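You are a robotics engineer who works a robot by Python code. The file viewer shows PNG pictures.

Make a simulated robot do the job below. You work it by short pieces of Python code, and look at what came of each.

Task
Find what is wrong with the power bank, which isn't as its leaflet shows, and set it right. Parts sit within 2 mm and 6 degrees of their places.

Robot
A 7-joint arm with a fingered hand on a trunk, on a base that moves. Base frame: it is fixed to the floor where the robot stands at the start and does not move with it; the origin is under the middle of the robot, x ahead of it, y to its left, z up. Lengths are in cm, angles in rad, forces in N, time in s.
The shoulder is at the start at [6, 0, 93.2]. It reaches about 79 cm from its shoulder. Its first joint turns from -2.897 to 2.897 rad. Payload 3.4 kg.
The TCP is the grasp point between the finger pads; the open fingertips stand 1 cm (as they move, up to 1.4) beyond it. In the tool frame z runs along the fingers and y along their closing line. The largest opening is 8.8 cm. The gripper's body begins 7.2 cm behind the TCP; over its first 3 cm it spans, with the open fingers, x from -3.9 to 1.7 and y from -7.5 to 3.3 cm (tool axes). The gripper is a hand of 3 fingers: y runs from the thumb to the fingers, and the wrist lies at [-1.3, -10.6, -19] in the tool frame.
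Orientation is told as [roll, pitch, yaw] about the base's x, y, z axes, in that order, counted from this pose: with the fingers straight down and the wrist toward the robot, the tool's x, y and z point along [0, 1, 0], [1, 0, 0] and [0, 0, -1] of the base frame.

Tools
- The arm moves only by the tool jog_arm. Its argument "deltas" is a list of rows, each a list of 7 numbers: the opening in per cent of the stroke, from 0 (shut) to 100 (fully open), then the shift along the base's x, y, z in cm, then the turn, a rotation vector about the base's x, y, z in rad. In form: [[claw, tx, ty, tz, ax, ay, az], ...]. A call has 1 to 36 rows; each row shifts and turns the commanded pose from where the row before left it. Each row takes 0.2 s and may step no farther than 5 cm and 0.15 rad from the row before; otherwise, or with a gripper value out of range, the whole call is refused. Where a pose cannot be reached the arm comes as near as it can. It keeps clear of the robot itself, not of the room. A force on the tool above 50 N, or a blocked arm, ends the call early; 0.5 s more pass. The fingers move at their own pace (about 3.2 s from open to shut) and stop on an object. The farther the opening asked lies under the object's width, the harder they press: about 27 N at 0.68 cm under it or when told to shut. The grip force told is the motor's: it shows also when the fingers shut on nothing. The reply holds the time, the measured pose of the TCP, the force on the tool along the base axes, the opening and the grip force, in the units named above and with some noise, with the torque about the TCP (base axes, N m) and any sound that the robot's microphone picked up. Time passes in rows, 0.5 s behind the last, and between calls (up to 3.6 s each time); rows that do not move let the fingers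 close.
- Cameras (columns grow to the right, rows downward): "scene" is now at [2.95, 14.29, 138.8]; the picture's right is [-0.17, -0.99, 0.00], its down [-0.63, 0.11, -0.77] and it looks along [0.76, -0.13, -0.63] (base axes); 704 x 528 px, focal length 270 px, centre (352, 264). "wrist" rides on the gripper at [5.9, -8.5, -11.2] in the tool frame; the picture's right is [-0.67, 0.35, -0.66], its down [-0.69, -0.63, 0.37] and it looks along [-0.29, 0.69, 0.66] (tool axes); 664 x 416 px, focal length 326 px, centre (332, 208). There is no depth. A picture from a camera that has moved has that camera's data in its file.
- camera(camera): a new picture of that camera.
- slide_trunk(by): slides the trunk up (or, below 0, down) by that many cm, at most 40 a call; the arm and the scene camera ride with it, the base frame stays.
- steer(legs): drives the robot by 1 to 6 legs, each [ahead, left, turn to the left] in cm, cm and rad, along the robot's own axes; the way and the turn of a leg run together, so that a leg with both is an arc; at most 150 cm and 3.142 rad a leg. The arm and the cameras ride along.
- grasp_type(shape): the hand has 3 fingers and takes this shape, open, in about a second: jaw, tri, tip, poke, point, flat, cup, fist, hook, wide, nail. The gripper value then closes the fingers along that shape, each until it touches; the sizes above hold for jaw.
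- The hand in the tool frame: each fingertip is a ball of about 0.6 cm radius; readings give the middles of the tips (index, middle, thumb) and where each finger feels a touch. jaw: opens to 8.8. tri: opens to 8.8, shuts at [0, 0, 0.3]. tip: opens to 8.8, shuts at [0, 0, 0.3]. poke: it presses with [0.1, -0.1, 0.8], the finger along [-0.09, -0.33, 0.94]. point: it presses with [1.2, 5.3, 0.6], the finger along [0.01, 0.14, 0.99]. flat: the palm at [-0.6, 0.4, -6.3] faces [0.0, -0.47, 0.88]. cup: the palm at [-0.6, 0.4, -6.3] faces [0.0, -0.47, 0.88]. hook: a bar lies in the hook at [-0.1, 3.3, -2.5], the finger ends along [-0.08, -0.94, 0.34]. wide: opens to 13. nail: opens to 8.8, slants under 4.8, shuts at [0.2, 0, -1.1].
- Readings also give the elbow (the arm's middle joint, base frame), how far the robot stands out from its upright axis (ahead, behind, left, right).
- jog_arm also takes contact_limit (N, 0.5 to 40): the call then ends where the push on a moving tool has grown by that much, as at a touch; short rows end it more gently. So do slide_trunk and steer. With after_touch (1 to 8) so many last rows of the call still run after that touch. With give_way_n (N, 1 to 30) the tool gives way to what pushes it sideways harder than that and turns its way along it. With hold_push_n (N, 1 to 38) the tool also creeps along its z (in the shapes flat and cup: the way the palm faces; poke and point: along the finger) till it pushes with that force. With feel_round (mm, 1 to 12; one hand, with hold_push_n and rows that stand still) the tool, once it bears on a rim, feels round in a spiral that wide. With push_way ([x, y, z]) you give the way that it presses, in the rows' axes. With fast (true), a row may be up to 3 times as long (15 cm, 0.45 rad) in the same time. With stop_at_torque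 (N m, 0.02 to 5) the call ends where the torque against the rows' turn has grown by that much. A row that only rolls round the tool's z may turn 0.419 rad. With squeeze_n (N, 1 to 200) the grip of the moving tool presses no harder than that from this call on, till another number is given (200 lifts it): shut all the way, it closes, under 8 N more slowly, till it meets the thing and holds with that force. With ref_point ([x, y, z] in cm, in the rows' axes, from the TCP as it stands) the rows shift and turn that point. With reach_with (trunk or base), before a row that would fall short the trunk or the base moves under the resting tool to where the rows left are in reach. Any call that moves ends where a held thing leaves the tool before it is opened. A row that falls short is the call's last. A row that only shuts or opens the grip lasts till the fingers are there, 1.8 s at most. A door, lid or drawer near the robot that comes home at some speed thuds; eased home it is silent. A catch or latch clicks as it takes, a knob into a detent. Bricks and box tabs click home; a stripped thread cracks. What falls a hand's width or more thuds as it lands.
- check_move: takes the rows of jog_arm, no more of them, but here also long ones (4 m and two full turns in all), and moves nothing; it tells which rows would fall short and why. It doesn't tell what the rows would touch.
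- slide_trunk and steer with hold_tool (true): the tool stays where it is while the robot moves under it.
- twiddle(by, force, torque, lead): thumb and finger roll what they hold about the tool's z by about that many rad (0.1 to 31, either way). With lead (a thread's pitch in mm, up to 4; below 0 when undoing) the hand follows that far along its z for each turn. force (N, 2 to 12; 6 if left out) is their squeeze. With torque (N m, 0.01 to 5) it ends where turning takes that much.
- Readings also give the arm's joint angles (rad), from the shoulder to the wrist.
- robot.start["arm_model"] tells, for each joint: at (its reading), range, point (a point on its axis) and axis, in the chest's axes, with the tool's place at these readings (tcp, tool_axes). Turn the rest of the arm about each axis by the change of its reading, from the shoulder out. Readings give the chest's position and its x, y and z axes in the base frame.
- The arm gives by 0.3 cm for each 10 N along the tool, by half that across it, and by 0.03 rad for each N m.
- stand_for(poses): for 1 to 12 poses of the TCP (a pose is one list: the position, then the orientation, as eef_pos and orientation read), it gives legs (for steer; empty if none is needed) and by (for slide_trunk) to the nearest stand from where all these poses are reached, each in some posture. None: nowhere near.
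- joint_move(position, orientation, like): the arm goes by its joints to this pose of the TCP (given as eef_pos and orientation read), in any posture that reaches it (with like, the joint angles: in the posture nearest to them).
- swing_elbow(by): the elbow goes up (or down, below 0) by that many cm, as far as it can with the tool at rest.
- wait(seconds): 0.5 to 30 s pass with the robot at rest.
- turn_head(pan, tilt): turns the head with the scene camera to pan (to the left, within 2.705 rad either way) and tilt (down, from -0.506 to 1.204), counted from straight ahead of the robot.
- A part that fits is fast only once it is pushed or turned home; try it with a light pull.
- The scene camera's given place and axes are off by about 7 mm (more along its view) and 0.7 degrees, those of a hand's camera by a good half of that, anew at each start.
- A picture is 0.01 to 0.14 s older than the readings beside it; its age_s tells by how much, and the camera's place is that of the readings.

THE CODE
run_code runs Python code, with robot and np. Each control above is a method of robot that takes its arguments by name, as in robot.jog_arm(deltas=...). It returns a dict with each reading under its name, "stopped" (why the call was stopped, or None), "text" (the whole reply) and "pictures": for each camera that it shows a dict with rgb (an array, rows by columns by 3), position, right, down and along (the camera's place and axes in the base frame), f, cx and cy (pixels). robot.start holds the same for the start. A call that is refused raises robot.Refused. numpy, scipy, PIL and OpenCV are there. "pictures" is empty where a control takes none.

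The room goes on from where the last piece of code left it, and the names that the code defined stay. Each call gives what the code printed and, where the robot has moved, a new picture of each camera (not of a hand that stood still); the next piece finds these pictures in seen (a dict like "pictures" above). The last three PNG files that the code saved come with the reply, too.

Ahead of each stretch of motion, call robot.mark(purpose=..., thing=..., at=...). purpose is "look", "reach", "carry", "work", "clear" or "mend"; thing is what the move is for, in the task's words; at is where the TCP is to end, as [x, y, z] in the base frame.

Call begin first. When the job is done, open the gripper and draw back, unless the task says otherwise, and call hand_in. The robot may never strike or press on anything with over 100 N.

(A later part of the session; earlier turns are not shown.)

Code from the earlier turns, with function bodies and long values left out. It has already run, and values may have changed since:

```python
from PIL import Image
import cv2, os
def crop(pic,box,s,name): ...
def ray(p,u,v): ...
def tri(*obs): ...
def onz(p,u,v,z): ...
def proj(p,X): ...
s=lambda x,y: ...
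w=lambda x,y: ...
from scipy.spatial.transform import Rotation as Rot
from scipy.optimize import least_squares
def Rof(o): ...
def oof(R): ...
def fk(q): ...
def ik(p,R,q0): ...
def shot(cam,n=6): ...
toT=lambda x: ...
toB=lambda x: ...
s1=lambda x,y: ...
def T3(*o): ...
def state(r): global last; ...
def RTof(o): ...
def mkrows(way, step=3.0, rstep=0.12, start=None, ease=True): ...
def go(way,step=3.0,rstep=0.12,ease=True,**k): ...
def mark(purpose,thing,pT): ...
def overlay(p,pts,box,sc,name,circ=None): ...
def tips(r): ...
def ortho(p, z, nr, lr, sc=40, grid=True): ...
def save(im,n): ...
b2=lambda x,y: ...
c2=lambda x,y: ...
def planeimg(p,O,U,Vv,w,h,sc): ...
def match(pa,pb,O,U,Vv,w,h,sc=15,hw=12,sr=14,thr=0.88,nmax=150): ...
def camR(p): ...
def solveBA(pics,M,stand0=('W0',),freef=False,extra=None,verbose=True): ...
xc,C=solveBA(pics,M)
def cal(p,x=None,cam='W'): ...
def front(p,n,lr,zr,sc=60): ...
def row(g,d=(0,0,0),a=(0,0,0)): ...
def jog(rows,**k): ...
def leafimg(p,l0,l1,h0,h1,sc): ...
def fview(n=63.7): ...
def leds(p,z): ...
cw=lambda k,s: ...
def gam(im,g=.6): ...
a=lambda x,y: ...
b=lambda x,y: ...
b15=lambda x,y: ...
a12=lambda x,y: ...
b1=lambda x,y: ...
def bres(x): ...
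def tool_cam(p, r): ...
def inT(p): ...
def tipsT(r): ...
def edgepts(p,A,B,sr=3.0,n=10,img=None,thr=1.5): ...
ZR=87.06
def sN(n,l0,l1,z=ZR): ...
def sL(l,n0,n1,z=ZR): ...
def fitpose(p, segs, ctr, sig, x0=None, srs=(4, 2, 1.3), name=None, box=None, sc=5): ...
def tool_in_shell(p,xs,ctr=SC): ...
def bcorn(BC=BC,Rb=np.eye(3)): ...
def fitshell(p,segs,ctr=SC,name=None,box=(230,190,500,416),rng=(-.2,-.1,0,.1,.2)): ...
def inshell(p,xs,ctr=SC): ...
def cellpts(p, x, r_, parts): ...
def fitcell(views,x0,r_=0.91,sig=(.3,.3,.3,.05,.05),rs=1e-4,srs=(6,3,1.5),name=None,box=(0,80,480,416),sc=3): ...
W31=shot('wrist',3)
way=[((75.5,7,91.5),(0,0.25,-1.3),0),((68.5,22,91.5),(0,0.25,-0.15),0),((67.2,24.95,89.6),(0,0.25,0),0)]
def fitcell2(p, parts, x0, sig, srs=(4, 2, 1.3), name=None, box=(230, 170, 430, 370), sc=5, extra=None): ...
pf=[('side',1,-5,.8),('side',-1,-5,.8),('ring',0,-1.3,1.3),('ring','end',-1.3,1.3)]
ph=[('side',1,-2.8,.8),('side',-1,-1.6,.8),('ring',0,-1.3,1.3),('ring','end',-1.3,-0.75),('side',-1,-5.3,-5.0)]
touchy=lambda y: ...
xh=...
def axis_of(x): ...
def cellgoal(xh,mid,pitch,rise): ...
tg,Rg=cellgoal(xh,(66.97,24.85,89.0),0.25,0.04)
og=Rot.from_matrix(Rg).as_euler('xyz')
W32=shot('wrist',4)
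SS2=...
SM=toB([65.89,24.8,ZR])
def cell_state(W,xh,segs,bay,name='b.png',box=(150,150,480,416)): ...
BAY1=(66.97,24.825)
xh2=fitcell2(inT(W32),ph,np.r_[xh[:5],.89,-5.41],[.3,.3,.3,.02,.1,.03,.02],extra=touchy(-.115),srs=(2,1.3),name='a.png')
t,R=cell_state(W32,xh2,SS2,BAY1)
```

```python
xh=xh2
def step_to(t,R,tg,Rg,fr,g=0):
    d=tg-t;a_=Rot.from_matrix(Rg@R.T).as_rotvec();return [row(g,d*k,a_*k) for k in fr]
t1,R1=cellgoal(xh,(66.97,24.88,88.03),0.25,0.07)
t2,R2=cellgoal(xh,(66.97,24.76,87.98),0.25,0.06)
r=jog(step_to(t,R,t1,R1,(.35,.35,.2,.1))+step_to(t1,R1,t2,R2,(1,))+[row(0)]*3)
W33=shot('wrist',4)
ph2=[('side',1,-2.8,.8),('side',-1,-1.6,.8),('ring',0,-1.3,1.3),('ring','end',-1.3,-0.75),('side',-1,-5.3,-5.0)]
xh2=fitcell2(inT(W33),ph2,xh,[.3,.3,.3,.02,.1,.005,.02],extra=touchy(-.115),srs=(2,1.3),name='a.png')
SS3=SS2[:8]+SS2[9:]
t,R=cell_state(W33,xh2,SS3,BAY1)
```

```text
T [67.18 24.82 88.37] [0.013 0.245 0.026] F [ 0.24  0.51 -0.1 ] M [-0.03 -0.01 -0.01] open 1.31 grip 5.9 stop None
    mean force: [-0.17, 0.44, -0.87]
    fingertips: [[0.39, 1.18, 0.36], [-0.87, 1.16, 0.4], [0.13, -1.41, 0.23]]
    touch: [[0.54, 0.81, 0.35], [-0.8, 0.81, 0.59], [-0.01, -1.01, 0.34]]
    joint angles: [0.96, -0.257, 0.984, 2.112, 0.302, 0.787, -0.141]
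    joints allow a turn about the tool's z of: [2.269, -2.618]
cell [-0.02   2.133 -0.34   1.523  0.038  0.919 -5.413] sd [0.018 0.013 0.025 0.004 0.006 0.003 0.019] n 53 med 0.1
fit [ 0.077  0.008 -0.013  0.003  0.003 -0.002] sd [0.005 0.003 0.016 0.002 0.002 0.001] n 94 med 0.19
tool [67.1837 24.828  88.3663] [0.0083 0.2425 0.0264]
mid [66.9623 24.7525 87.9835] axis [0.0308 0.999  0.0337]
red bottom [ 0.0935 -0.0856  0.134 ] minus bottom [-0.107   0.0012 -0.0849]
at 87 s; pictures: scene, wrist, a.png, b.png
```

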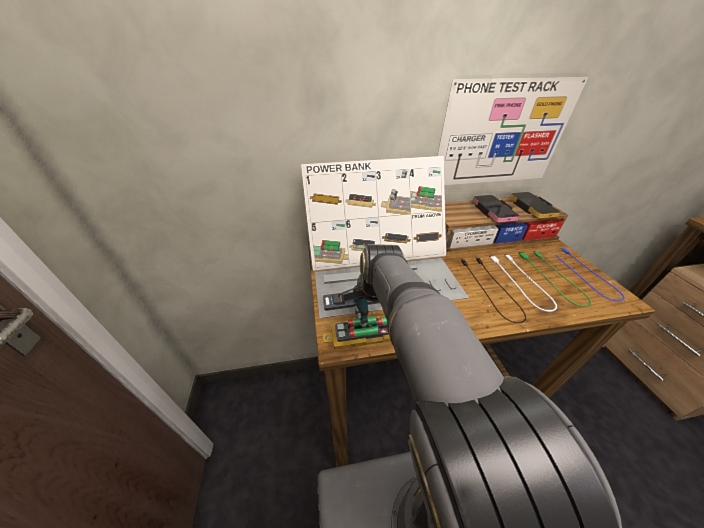

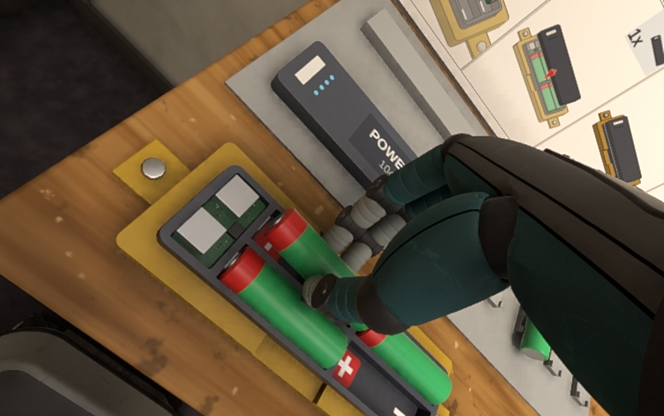

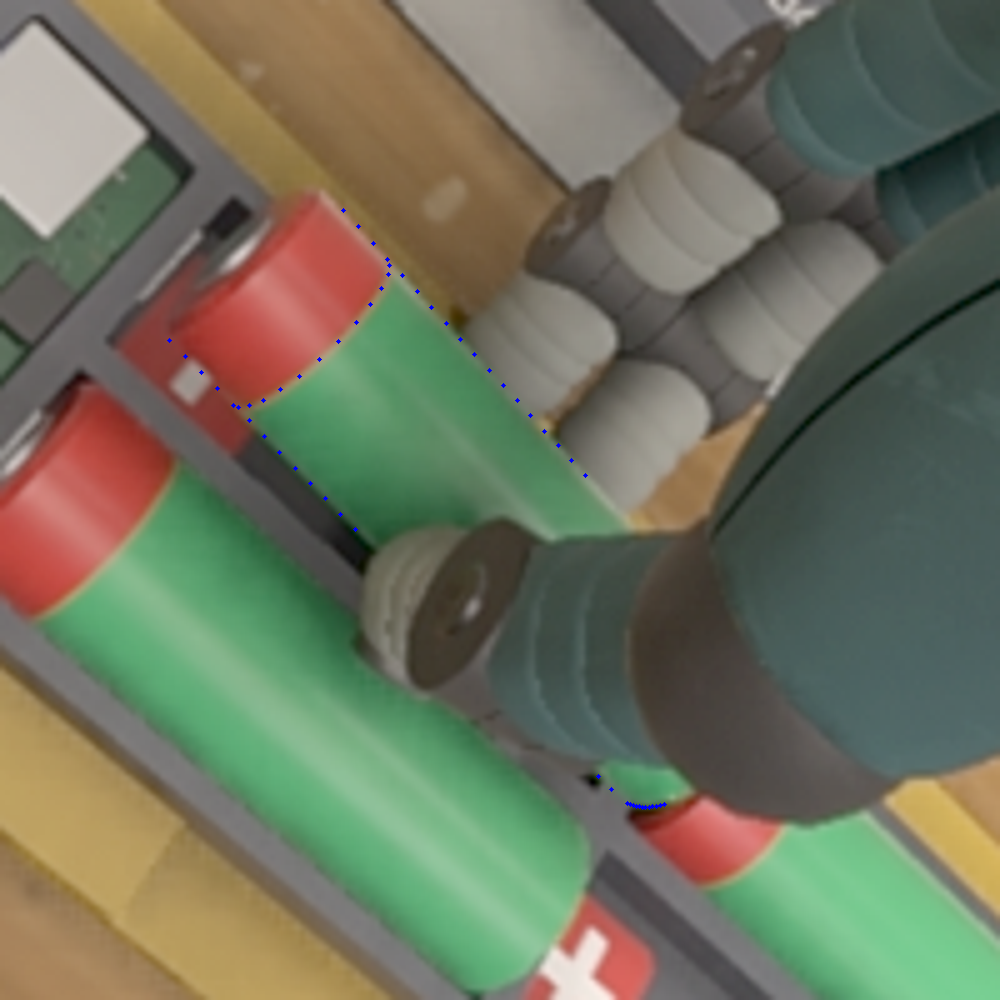

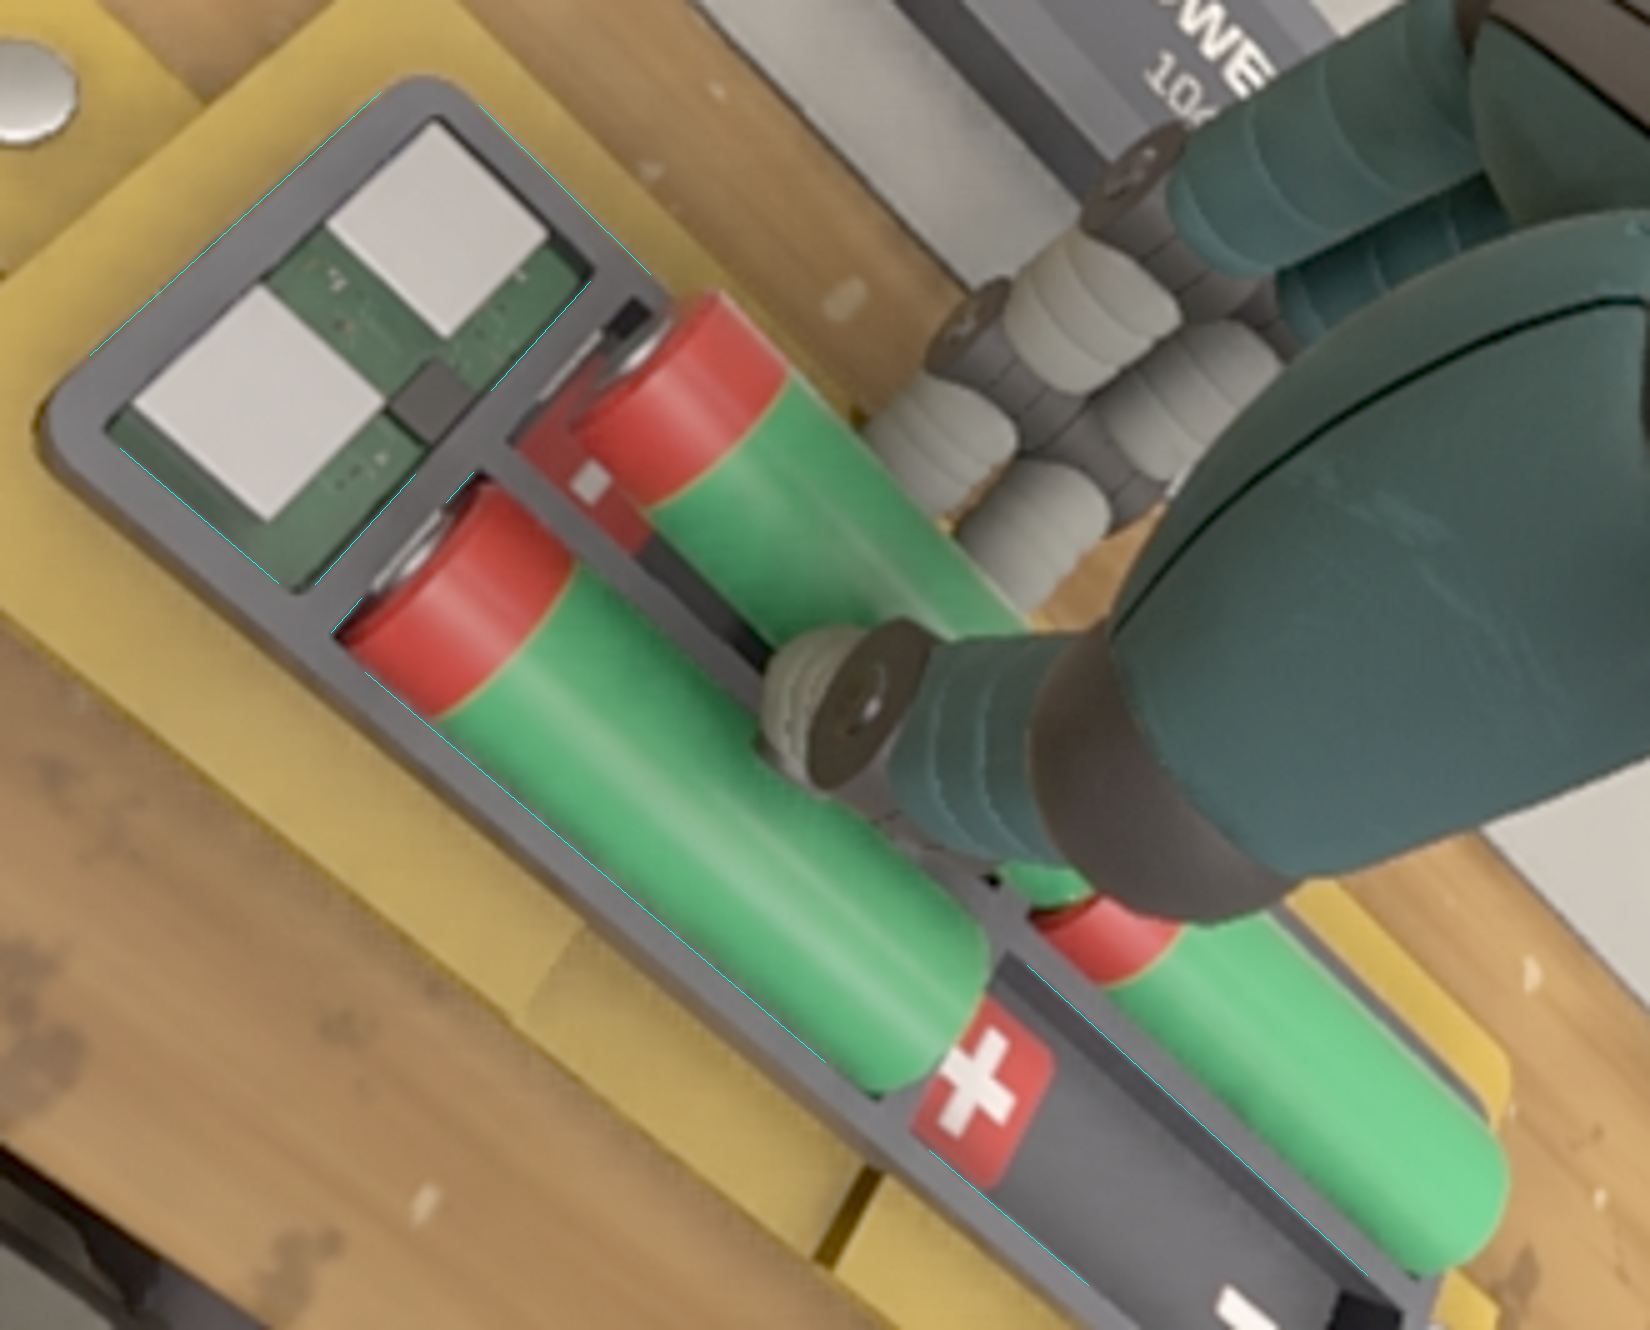

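```python
r=jog([row(0,(0,0.01,-0.11),(-0.008,0,0.006))]*3+[row(0)]*3)
W34=shot('wrist',4)
xh2=fitcell2(inT(W34),ph2,xh2,[.3,.3,.3,.02,.1,.005,.02],extra=touchy(-.115),srs=(2,1.3))
t,R=cell_state(W34,xh2,SS3,BAY1)
```

```text
T [67.18 24.81 88.2 ] [-0.012  0.248  0.036] F [1.71 1.15 4.1 ] M [0.01 0.01 0.02] open 1.32 grip 5.6 stop None
    mean force: [1.45, 0.51, 3.36]
    fingertips: [[0.39, 1.18, 0.36], [-0.9, 1.13, 0.28], [0.05, -1.46, 0.19]]
    touch: [[0.52, 0.81, 0.43], [-0.73, 0.83, 0.63], [0.02, -1.16, 0.46]]
    joint angles: [0.969, -0.25, 1.009, 2.108, 0.271, 0.78, -0.131]
    joints allow a turn about the tool's z of: [2.269, -2.618]
cell [-0.016  2.102 -0.461  1.52   0.003  0.923 -5.422] sd [0.018 0.013 0.025 0.004 0.006 0.003 0.019] n 55 med 0.11
fit [ 0.025 -0.068  0.064  0.003  0.001 -0.003] sd [0.005 0.004 0.017 0.002 0.002 0.001] n 93 med 0.16
tool [67.2344 24.8708 88.1964] [-0.0154  0.2443  0.0377]
mid [67.0021 24.7495 87.7748] axis [ 0.0085  0.9997 -0.0242]
red bottom [ 0.0595 -0.1384 -0.2635] minus bottom [ 0.0043 -0.0563 -0.1059]
at 89 s; pictures: scene, wrist, b.png
```

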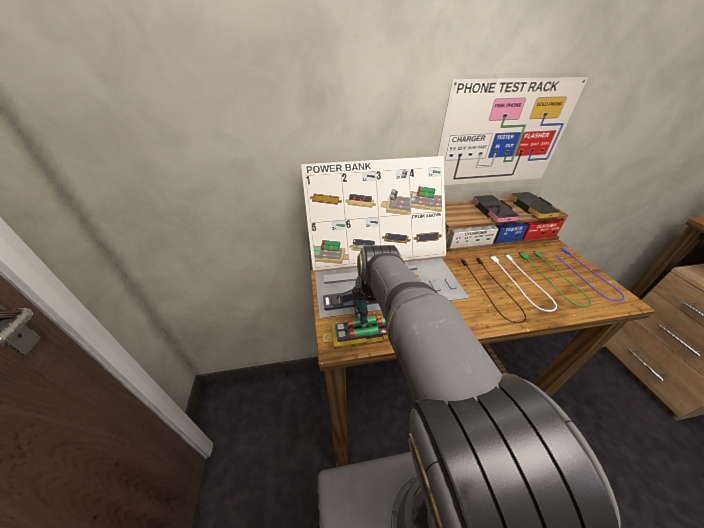

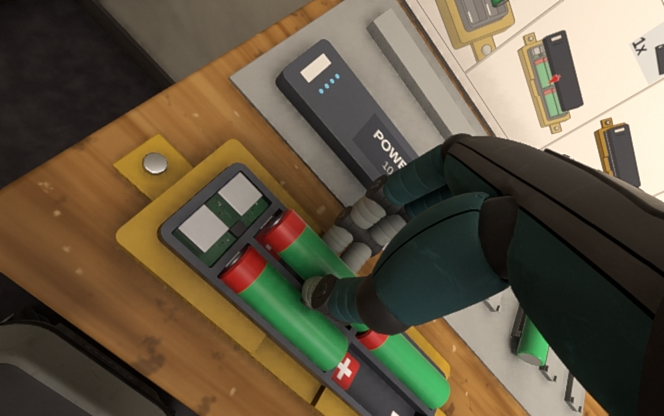

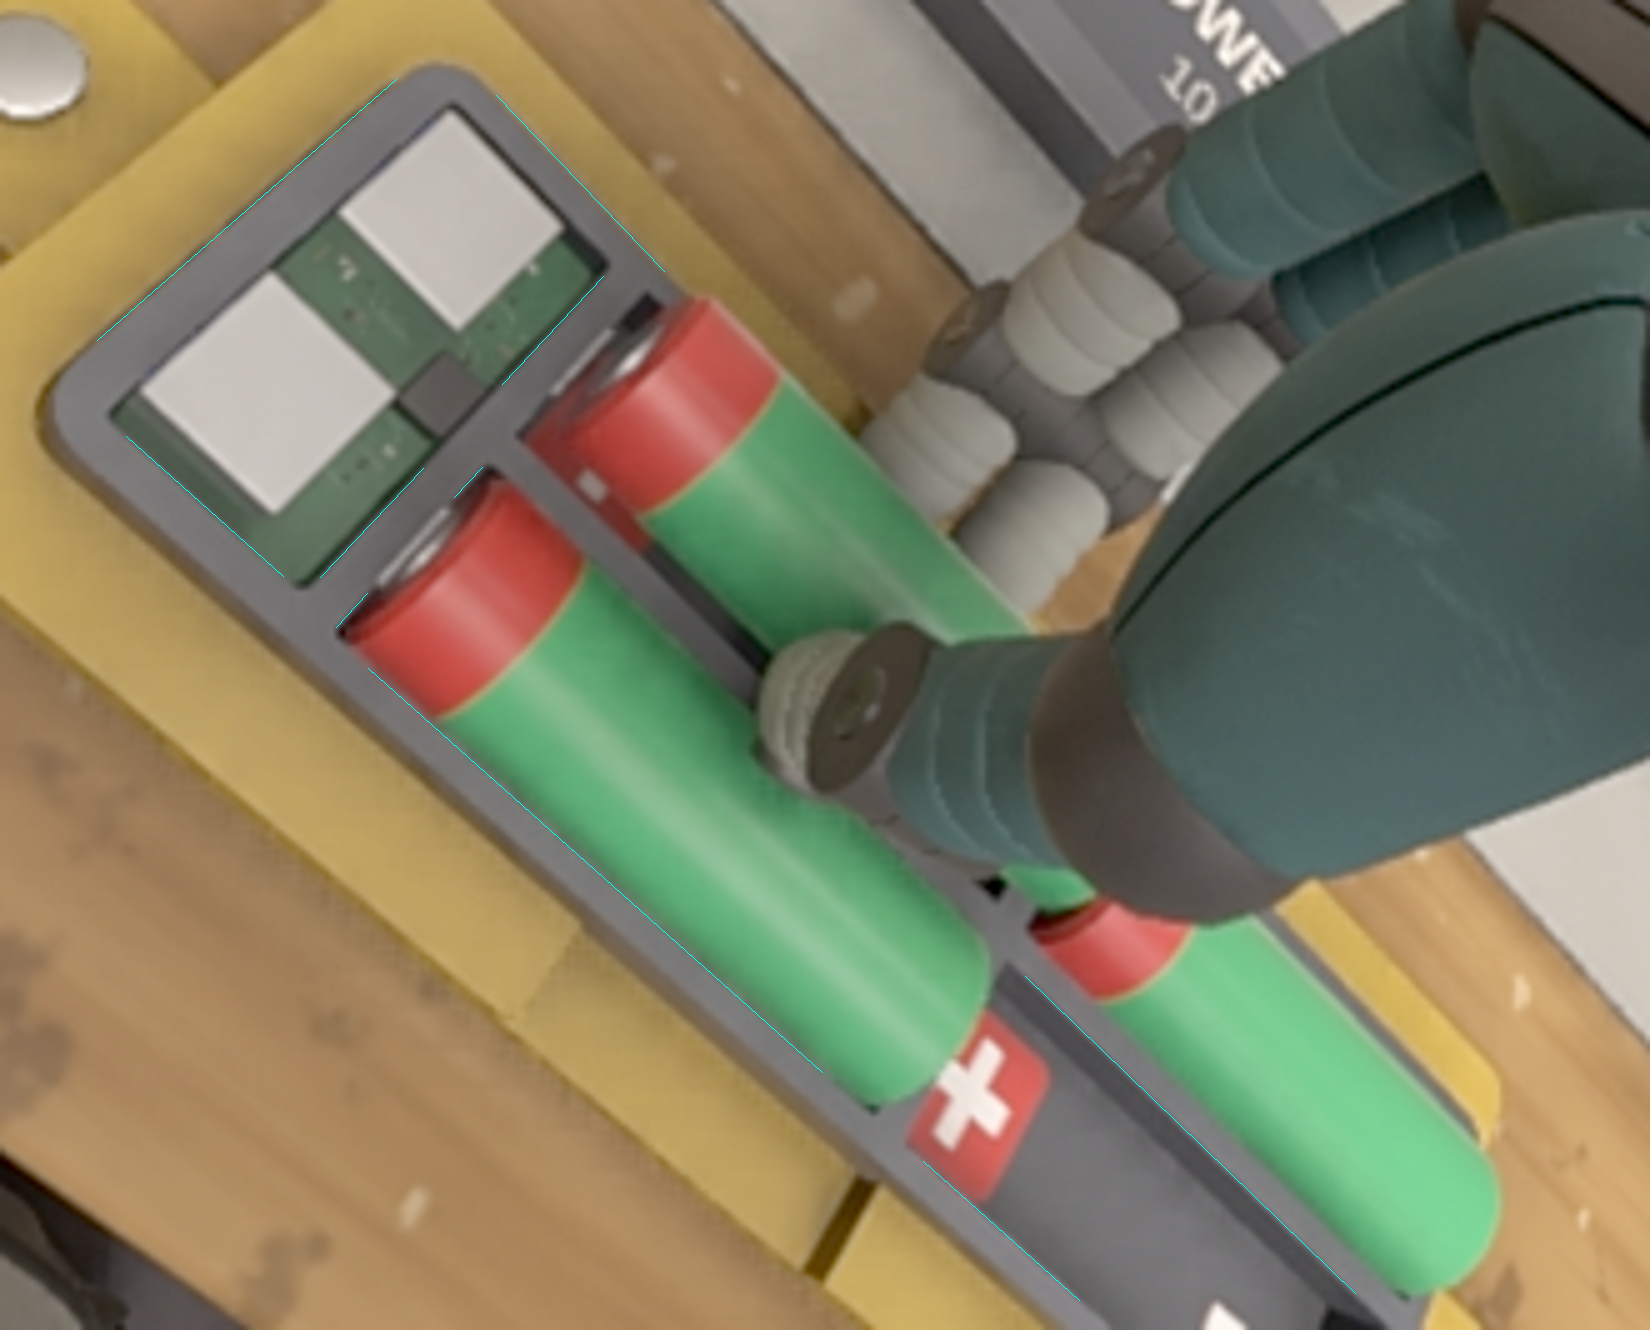

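```python
mark('clear','cell',(67.2,24.9,88.25))
r=jog([row(0,(0,0.08,0.06)),row(0),row(27,(0,0,0.06)),row(27),row(27)])
W35=shot('wrist',4)
xh3=fitcell2(inT(W35),ph2[:3],np.r_[xh2[:3]+[0.2,0.03,-0.75],xh2[3],0.02,xh2[5:]],[.3,.3,.3,.02,.1,.003,.02],srs=(5,2,1.3))
t,R=cell_state(W35,xh3,SS3,BAY1)
```

```text
T [67.13 25.1  88.04] [-0.013  0.248  0.036] F [-0.01  0.32  1.3 ] M [ 0.05 -0.    0.02] open 2.43 grip 0.0 stop None
    mean force: [0.19, 0.31, 0.19]
    fingertips: [[0.47, 1.77, 0.27], [-0.91, 1.76, 0.24], [-0.01, -2.21, 0.3]]
    touch: [-, -, [0.11, -2.43, 1.04]]
    joint angles: [0.967, -0.251, 1.009, 2.108, 0.271, 0.784, -0.127]
    joints allow a turn about the tool's z of: [2.269, -2.618]
cell [ 0.683  1.898 -1.726  1.526  0.177  0.921 -5.422] sd [0.063 0.042 0.094 0.016 0.02  0.003 0.02 ] n 27 med 0.45
fit [ 0.035 -0.073 -0.037  0.003  0.002  0.001] sd [0.005 0.004 0.017 0.002 0.002 0.001] n 94 med 0.2
tool [67.1863 24.9575 88.1891] [-0.0145  0.2482  0.0361]
mid [67.2475 24.6538 85.9977] axis [0.0465 0.9881 0.1464]
red bottom [ 0.4348 -0.1195 -1.467 ] minus bottom [ 0.1324  0.0377 -2.4189]
at 91 s; pictures: scene, wrist, b.png
```

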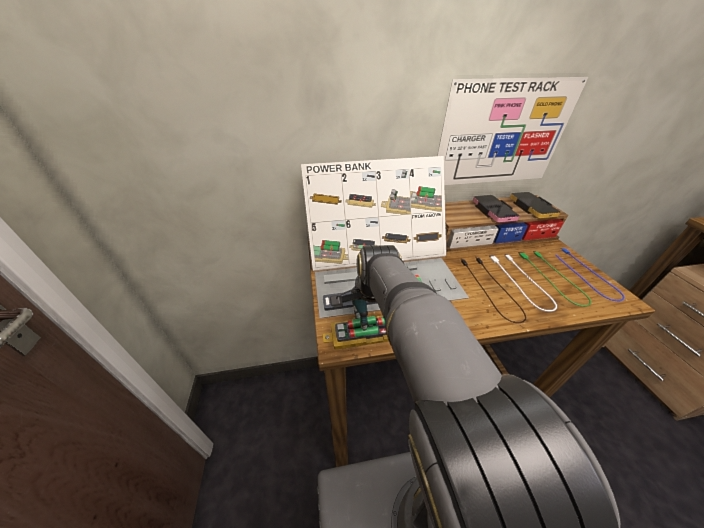

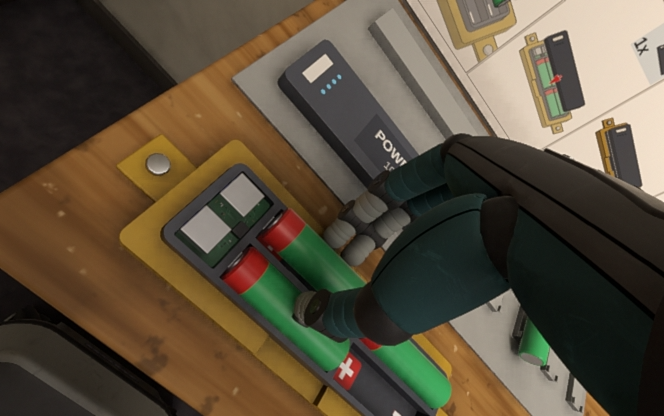

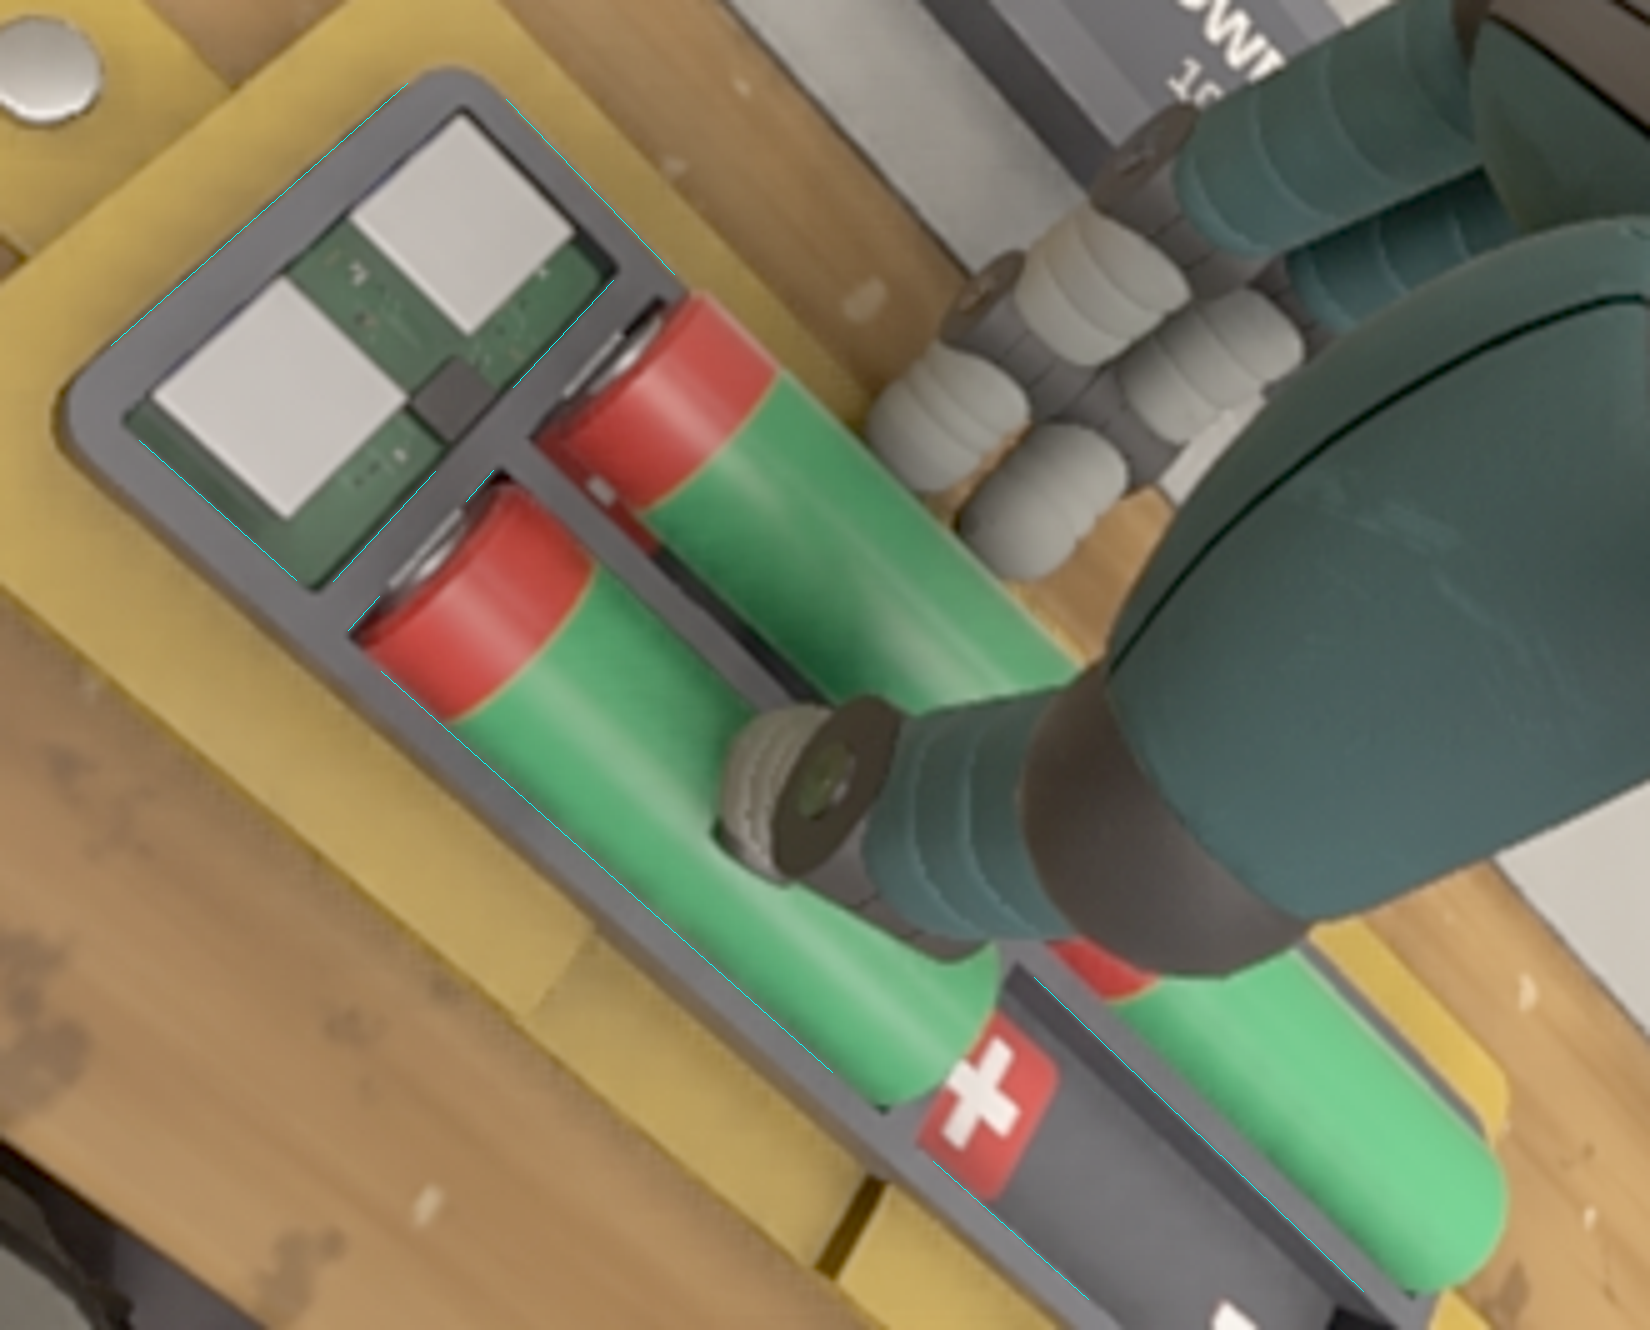

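```python
p=cal(W35);xs=fitshell(p,SS3,SM);ps=inshell(p,xs,SM)
pr=[('side',1,-3.8,.8),('side',-1,-2.4,.8),('ring',0,-1.3,1.3)]
x=fitcell2(ps,pr,[66.98,27.03,87.55,np.pi/2,0.0,.92,-5.42],[.1,.3,.5,.02,.15,.003,.02],srs=(4,2,1.3),name='a.png')
x=fitcell2(ps,[('side',1,-1.5,.8),('ring',0,-1.3,1.3),('ring','end',-1.3,0.9)],[64.78,27.03,86.97,np.pi/2,0.0,.92,-5.42],[.03,.3,.3,.01,.02,.003,.02],srs=(2,1.3))
save(gam(ortho(ps,87.06,(62,70),(18,32),90)),'b.png')
S35=shot('scene',3);crop(S35,(330,295,410,350),14,'c.png')
```

```text
fit [ 0.035 -0.073 -0.037  0.003  0.002  0.001] sd [0.005 0.004 0.017 0.002 0.002 0.001] n 94 med 0.2
cell [66.449 27.383 88.752  1.555 -0.051  0.923 -5.42 ] sd [0.022 0.023 0.051 0.007 0.016 0.003 0.02 ] n 49 med 0.2
cell [64.78  27.054 87.048  1.578  0.004  0.92  -5.419] sd [0.022 0.027 0.072 0.003 0.009 0.003 0.019] n 35 med 0.17
at 91 s; pictures: a.png, b.png, c.png
```

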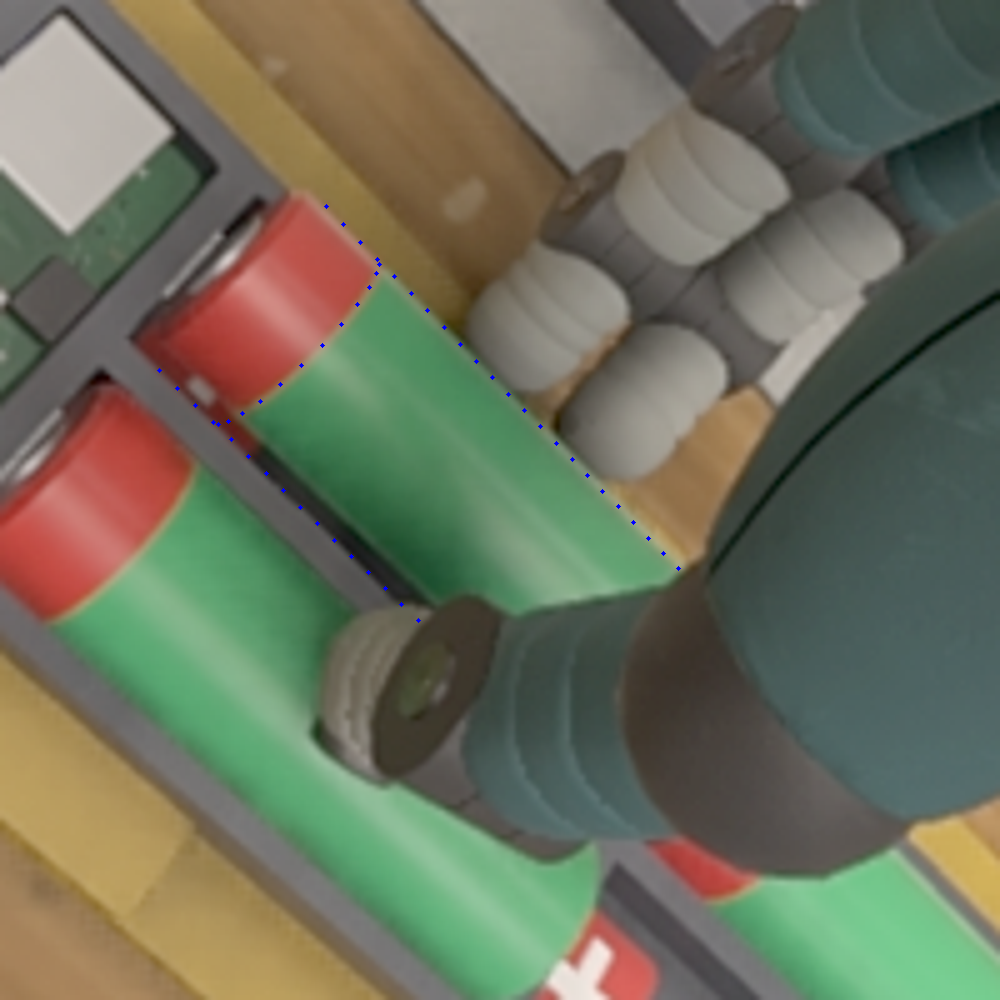

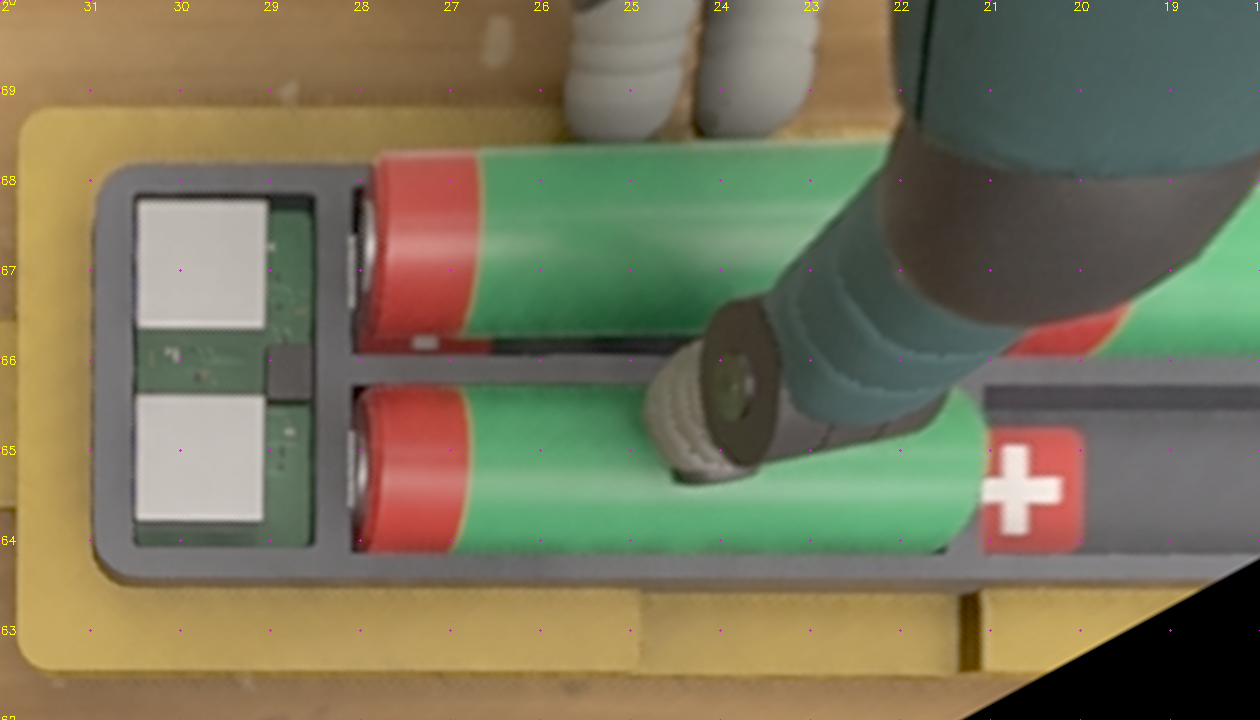

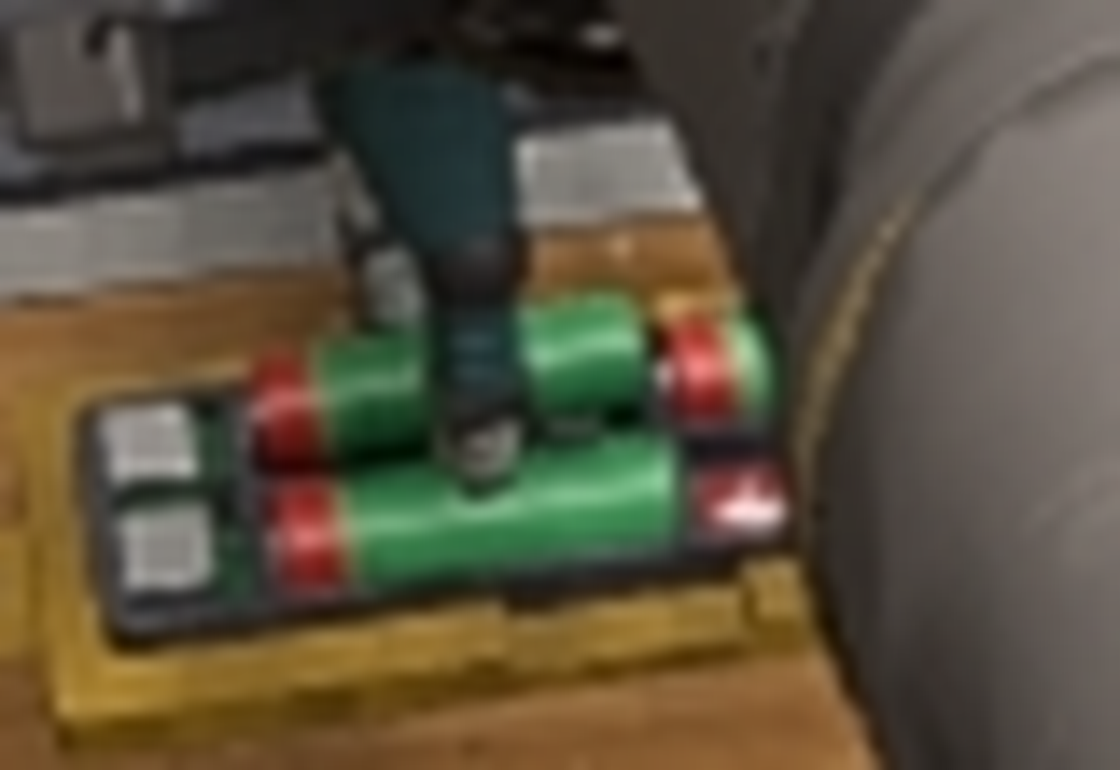

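```python
mark('work','cell',(67.03,24.7,88.65))
t1=np.array([67.03,24.7,90.1]);R1=np.eye(3)
tm=t+[0,0,1.0]
r=jog(step_to(t,R,tm,R,(.4,.6),27)+step_to(tm,R,t1,R1,(.35,),20)+step_to(tm,R,t1,R1,(.3,.25,.1),0)+[row(0)],squeeze_n=12)
r=jog([row(0,(0,0,-0.3))]*2+[row(0,(0,0,-0.15))]*8,contact_limit=8)
W36=shot('wrist',4)
p=cal(W36);SS4=[sN(68.19,30.3,28.1),sL(28.48,64.1,65.3),sL(28.48,66.4,67.7),sN(63.83,27.7,22.2),sN(63.83,20.8,16),sN(63.92,30.3,28.7),sN(65.73,18,15.2)]
xs=fitshell(p,SS4,SM,name='a.png',box=(150,150,480,416));ps=inshell(p,xs,SM);print(tool_in_shell(p,xs,SM)[0])
save(gam(ortho(ps,87.06,(62,70),(13,32),70)),'b.png')
```

```text
T [67.23 24.69 90.18] [ 0.     0.002 -0.   ] F [-0.83  0.23  0.6 ] M [-0.02  0.    0.01] open 0.0 grip 3.1 stop None
    fingertips: [[0.5, 0.11, 0.34], [-0.9, 0.3, 0.33], [-0.01, -0.6, 0.35]]
    joint angles: [0.745, -0.475, 0.75, 2.297, 0.524, 0.593, -0.293]
    joints allow a turn about the tool's z of: [0.0, -3.491]
T [67.14 24.59 88.64] [ 0.     0.004 -0.   ] F [-0.9  -0.75  1.5 ] M [ 0.01  0.01 -0.02] open 0.0 grip 6.2 stop stopped in row 10: the force on the tool changed by as much as was asked; the commanded pose now lies on the row's line, as far along as the tool got
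    fingertips: [[0.58, 0.18, 0.44], [-0.92, -0.04, 0.16], [-0.05, -0.4, 0.19]]
    joint angles: [0.77, -0.459, 0.787, 2.325, 0.55, 0.548, -0.316]
    joints allow a turn about the tool's z of: [0.0, -3.665]
    heard: snap
    stopped in row 10: the force on the tool changed by as much as was asked; the commanded pose now lies on the row's line, as far along as the tool got
fit [-0.037 -0.014 -0.027  0.001 -0.    -0.001] sd [0.011 0.005 0.022 0.002 0.002 0.001] n 65 med 0.1
[67.1013 24.6302 88.8222]
at 95 s; pictures: scene, wrist, a.png, b.png
```

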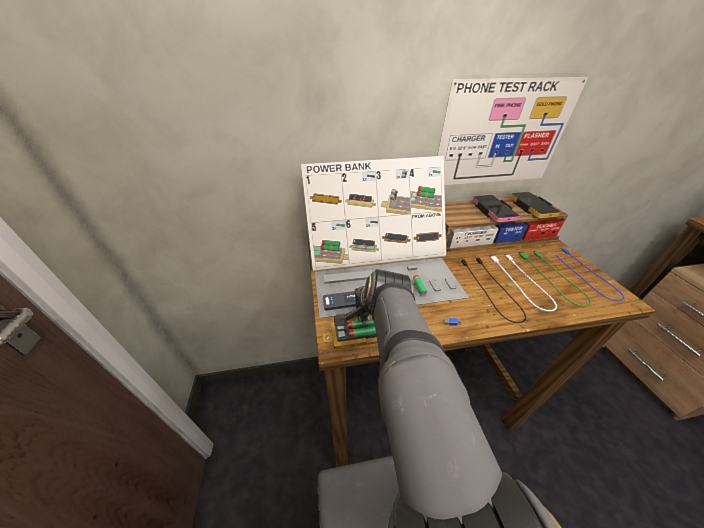

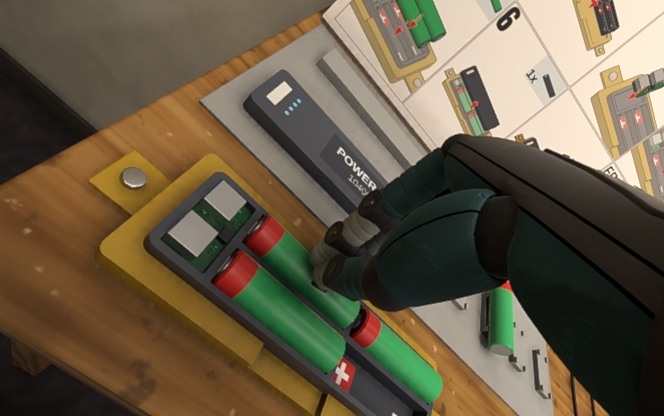

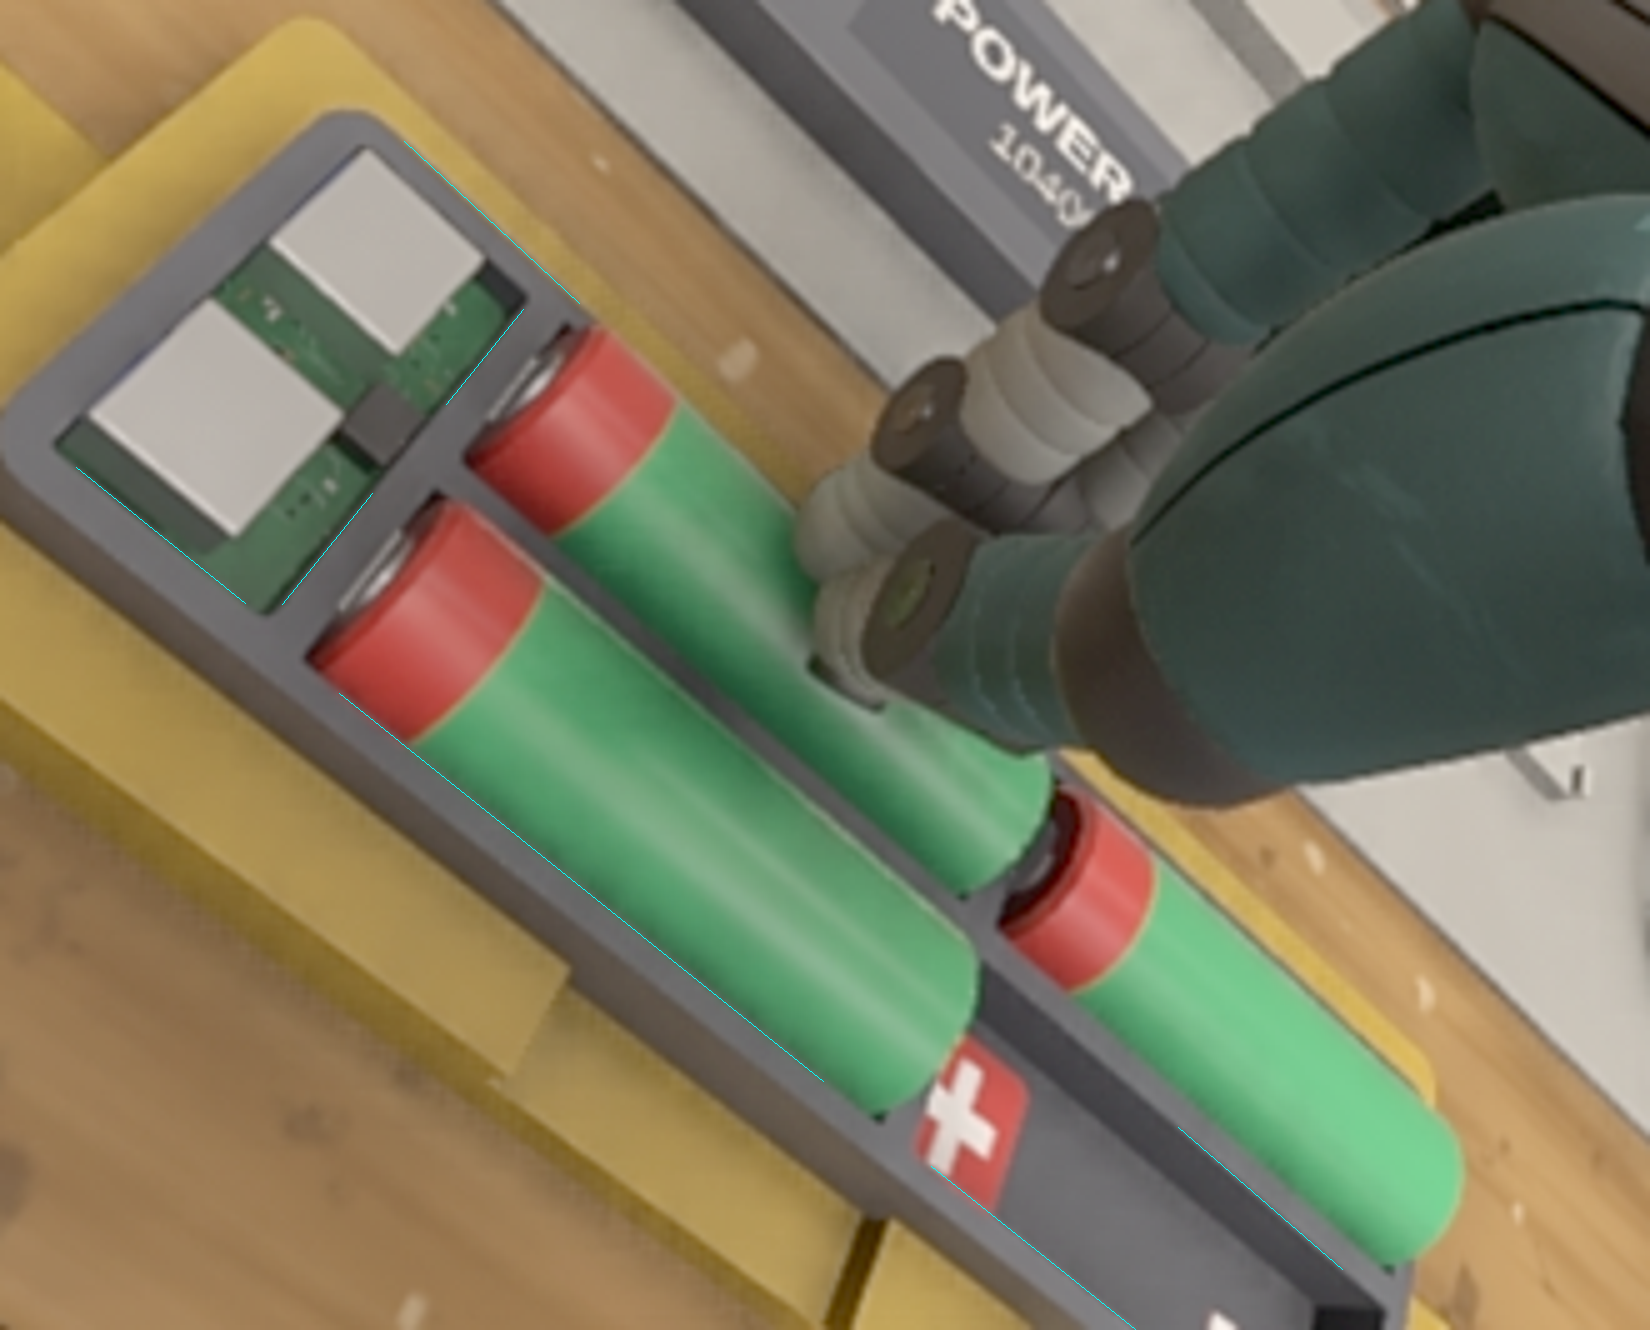

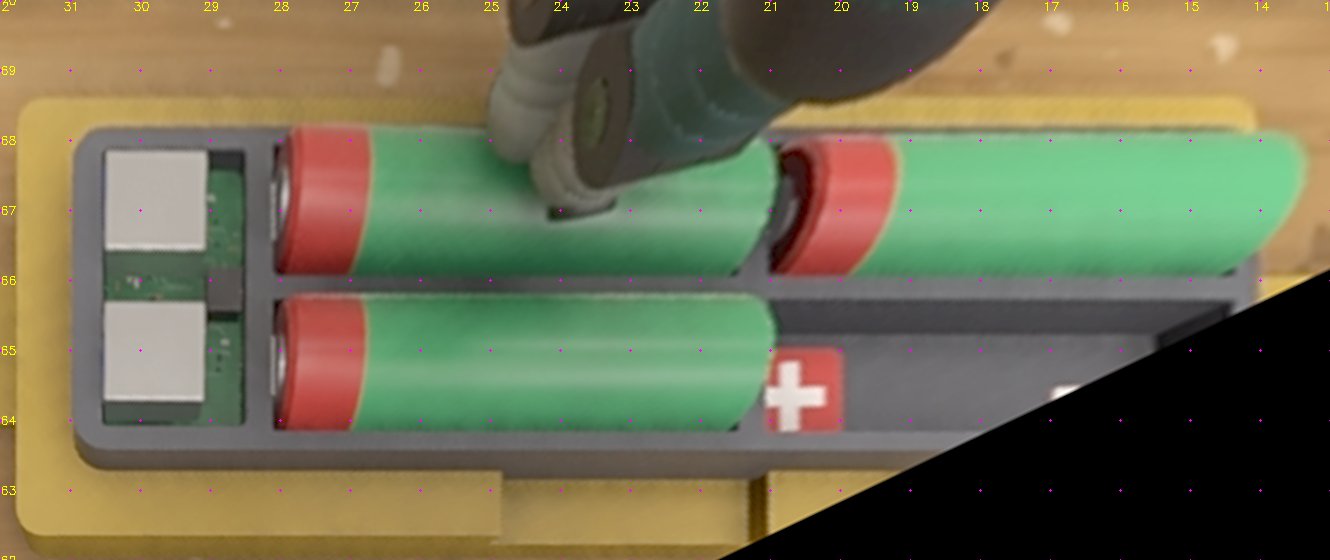

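```python
sg=[.002,.3,.3,.001,.03,.003,.02]
fitcell2(ps,[('side',1,-1.0,.8),('ring',0,-1.0,1.3),('ring','end',-1.0,0.5)],[66.97,27.03,87.05,np.pi/2,0.0,.92,-5.42],sg,srs=(2,1.3))
fitcell2(ps,[('side',1,-1.0,.8),('ring',0,-1.0,1.3),('ring','end',-1.0,0.5)],[64.79,27.03,87.05,np.pi/2,0.0,.92,-5.42],sg,srs=(2,1.3))
fitcell2(ps,[('side',1,-1.0,.8),('ring',0,-1.0,1.3),('ring','end',-1.0,0.5)],[66.97,20.03,87.05,np.pi/2,0.0,.92,-5.42],sg,srs=(2,1.3))
save(gam(ortho(ps,87.06,(65,69),(17,30),100)),'b.png')
```

```text
cell [66.97  27.037 87.178  1.571  0.022  0.92  -5.437] sd [0.002 0.006 0.011 0.001 0.006 0.003 0.015] n 32 med 0.15
cell [64.79  27.018 86.999  1.571 -0.008  0.919 -5.428] sd [0.002 0.006 0.01  0.001 0.005 0.003 0.015] n 30 med 0.12
cell [66.97  20.028 87.15   1.571  0.016  0.922 -5.41 ] sd [0.002 0.01  0.01  0.001 0.004 0.003 0.017] n 30 med 0.15
at 95 s; pictures: b.png
```

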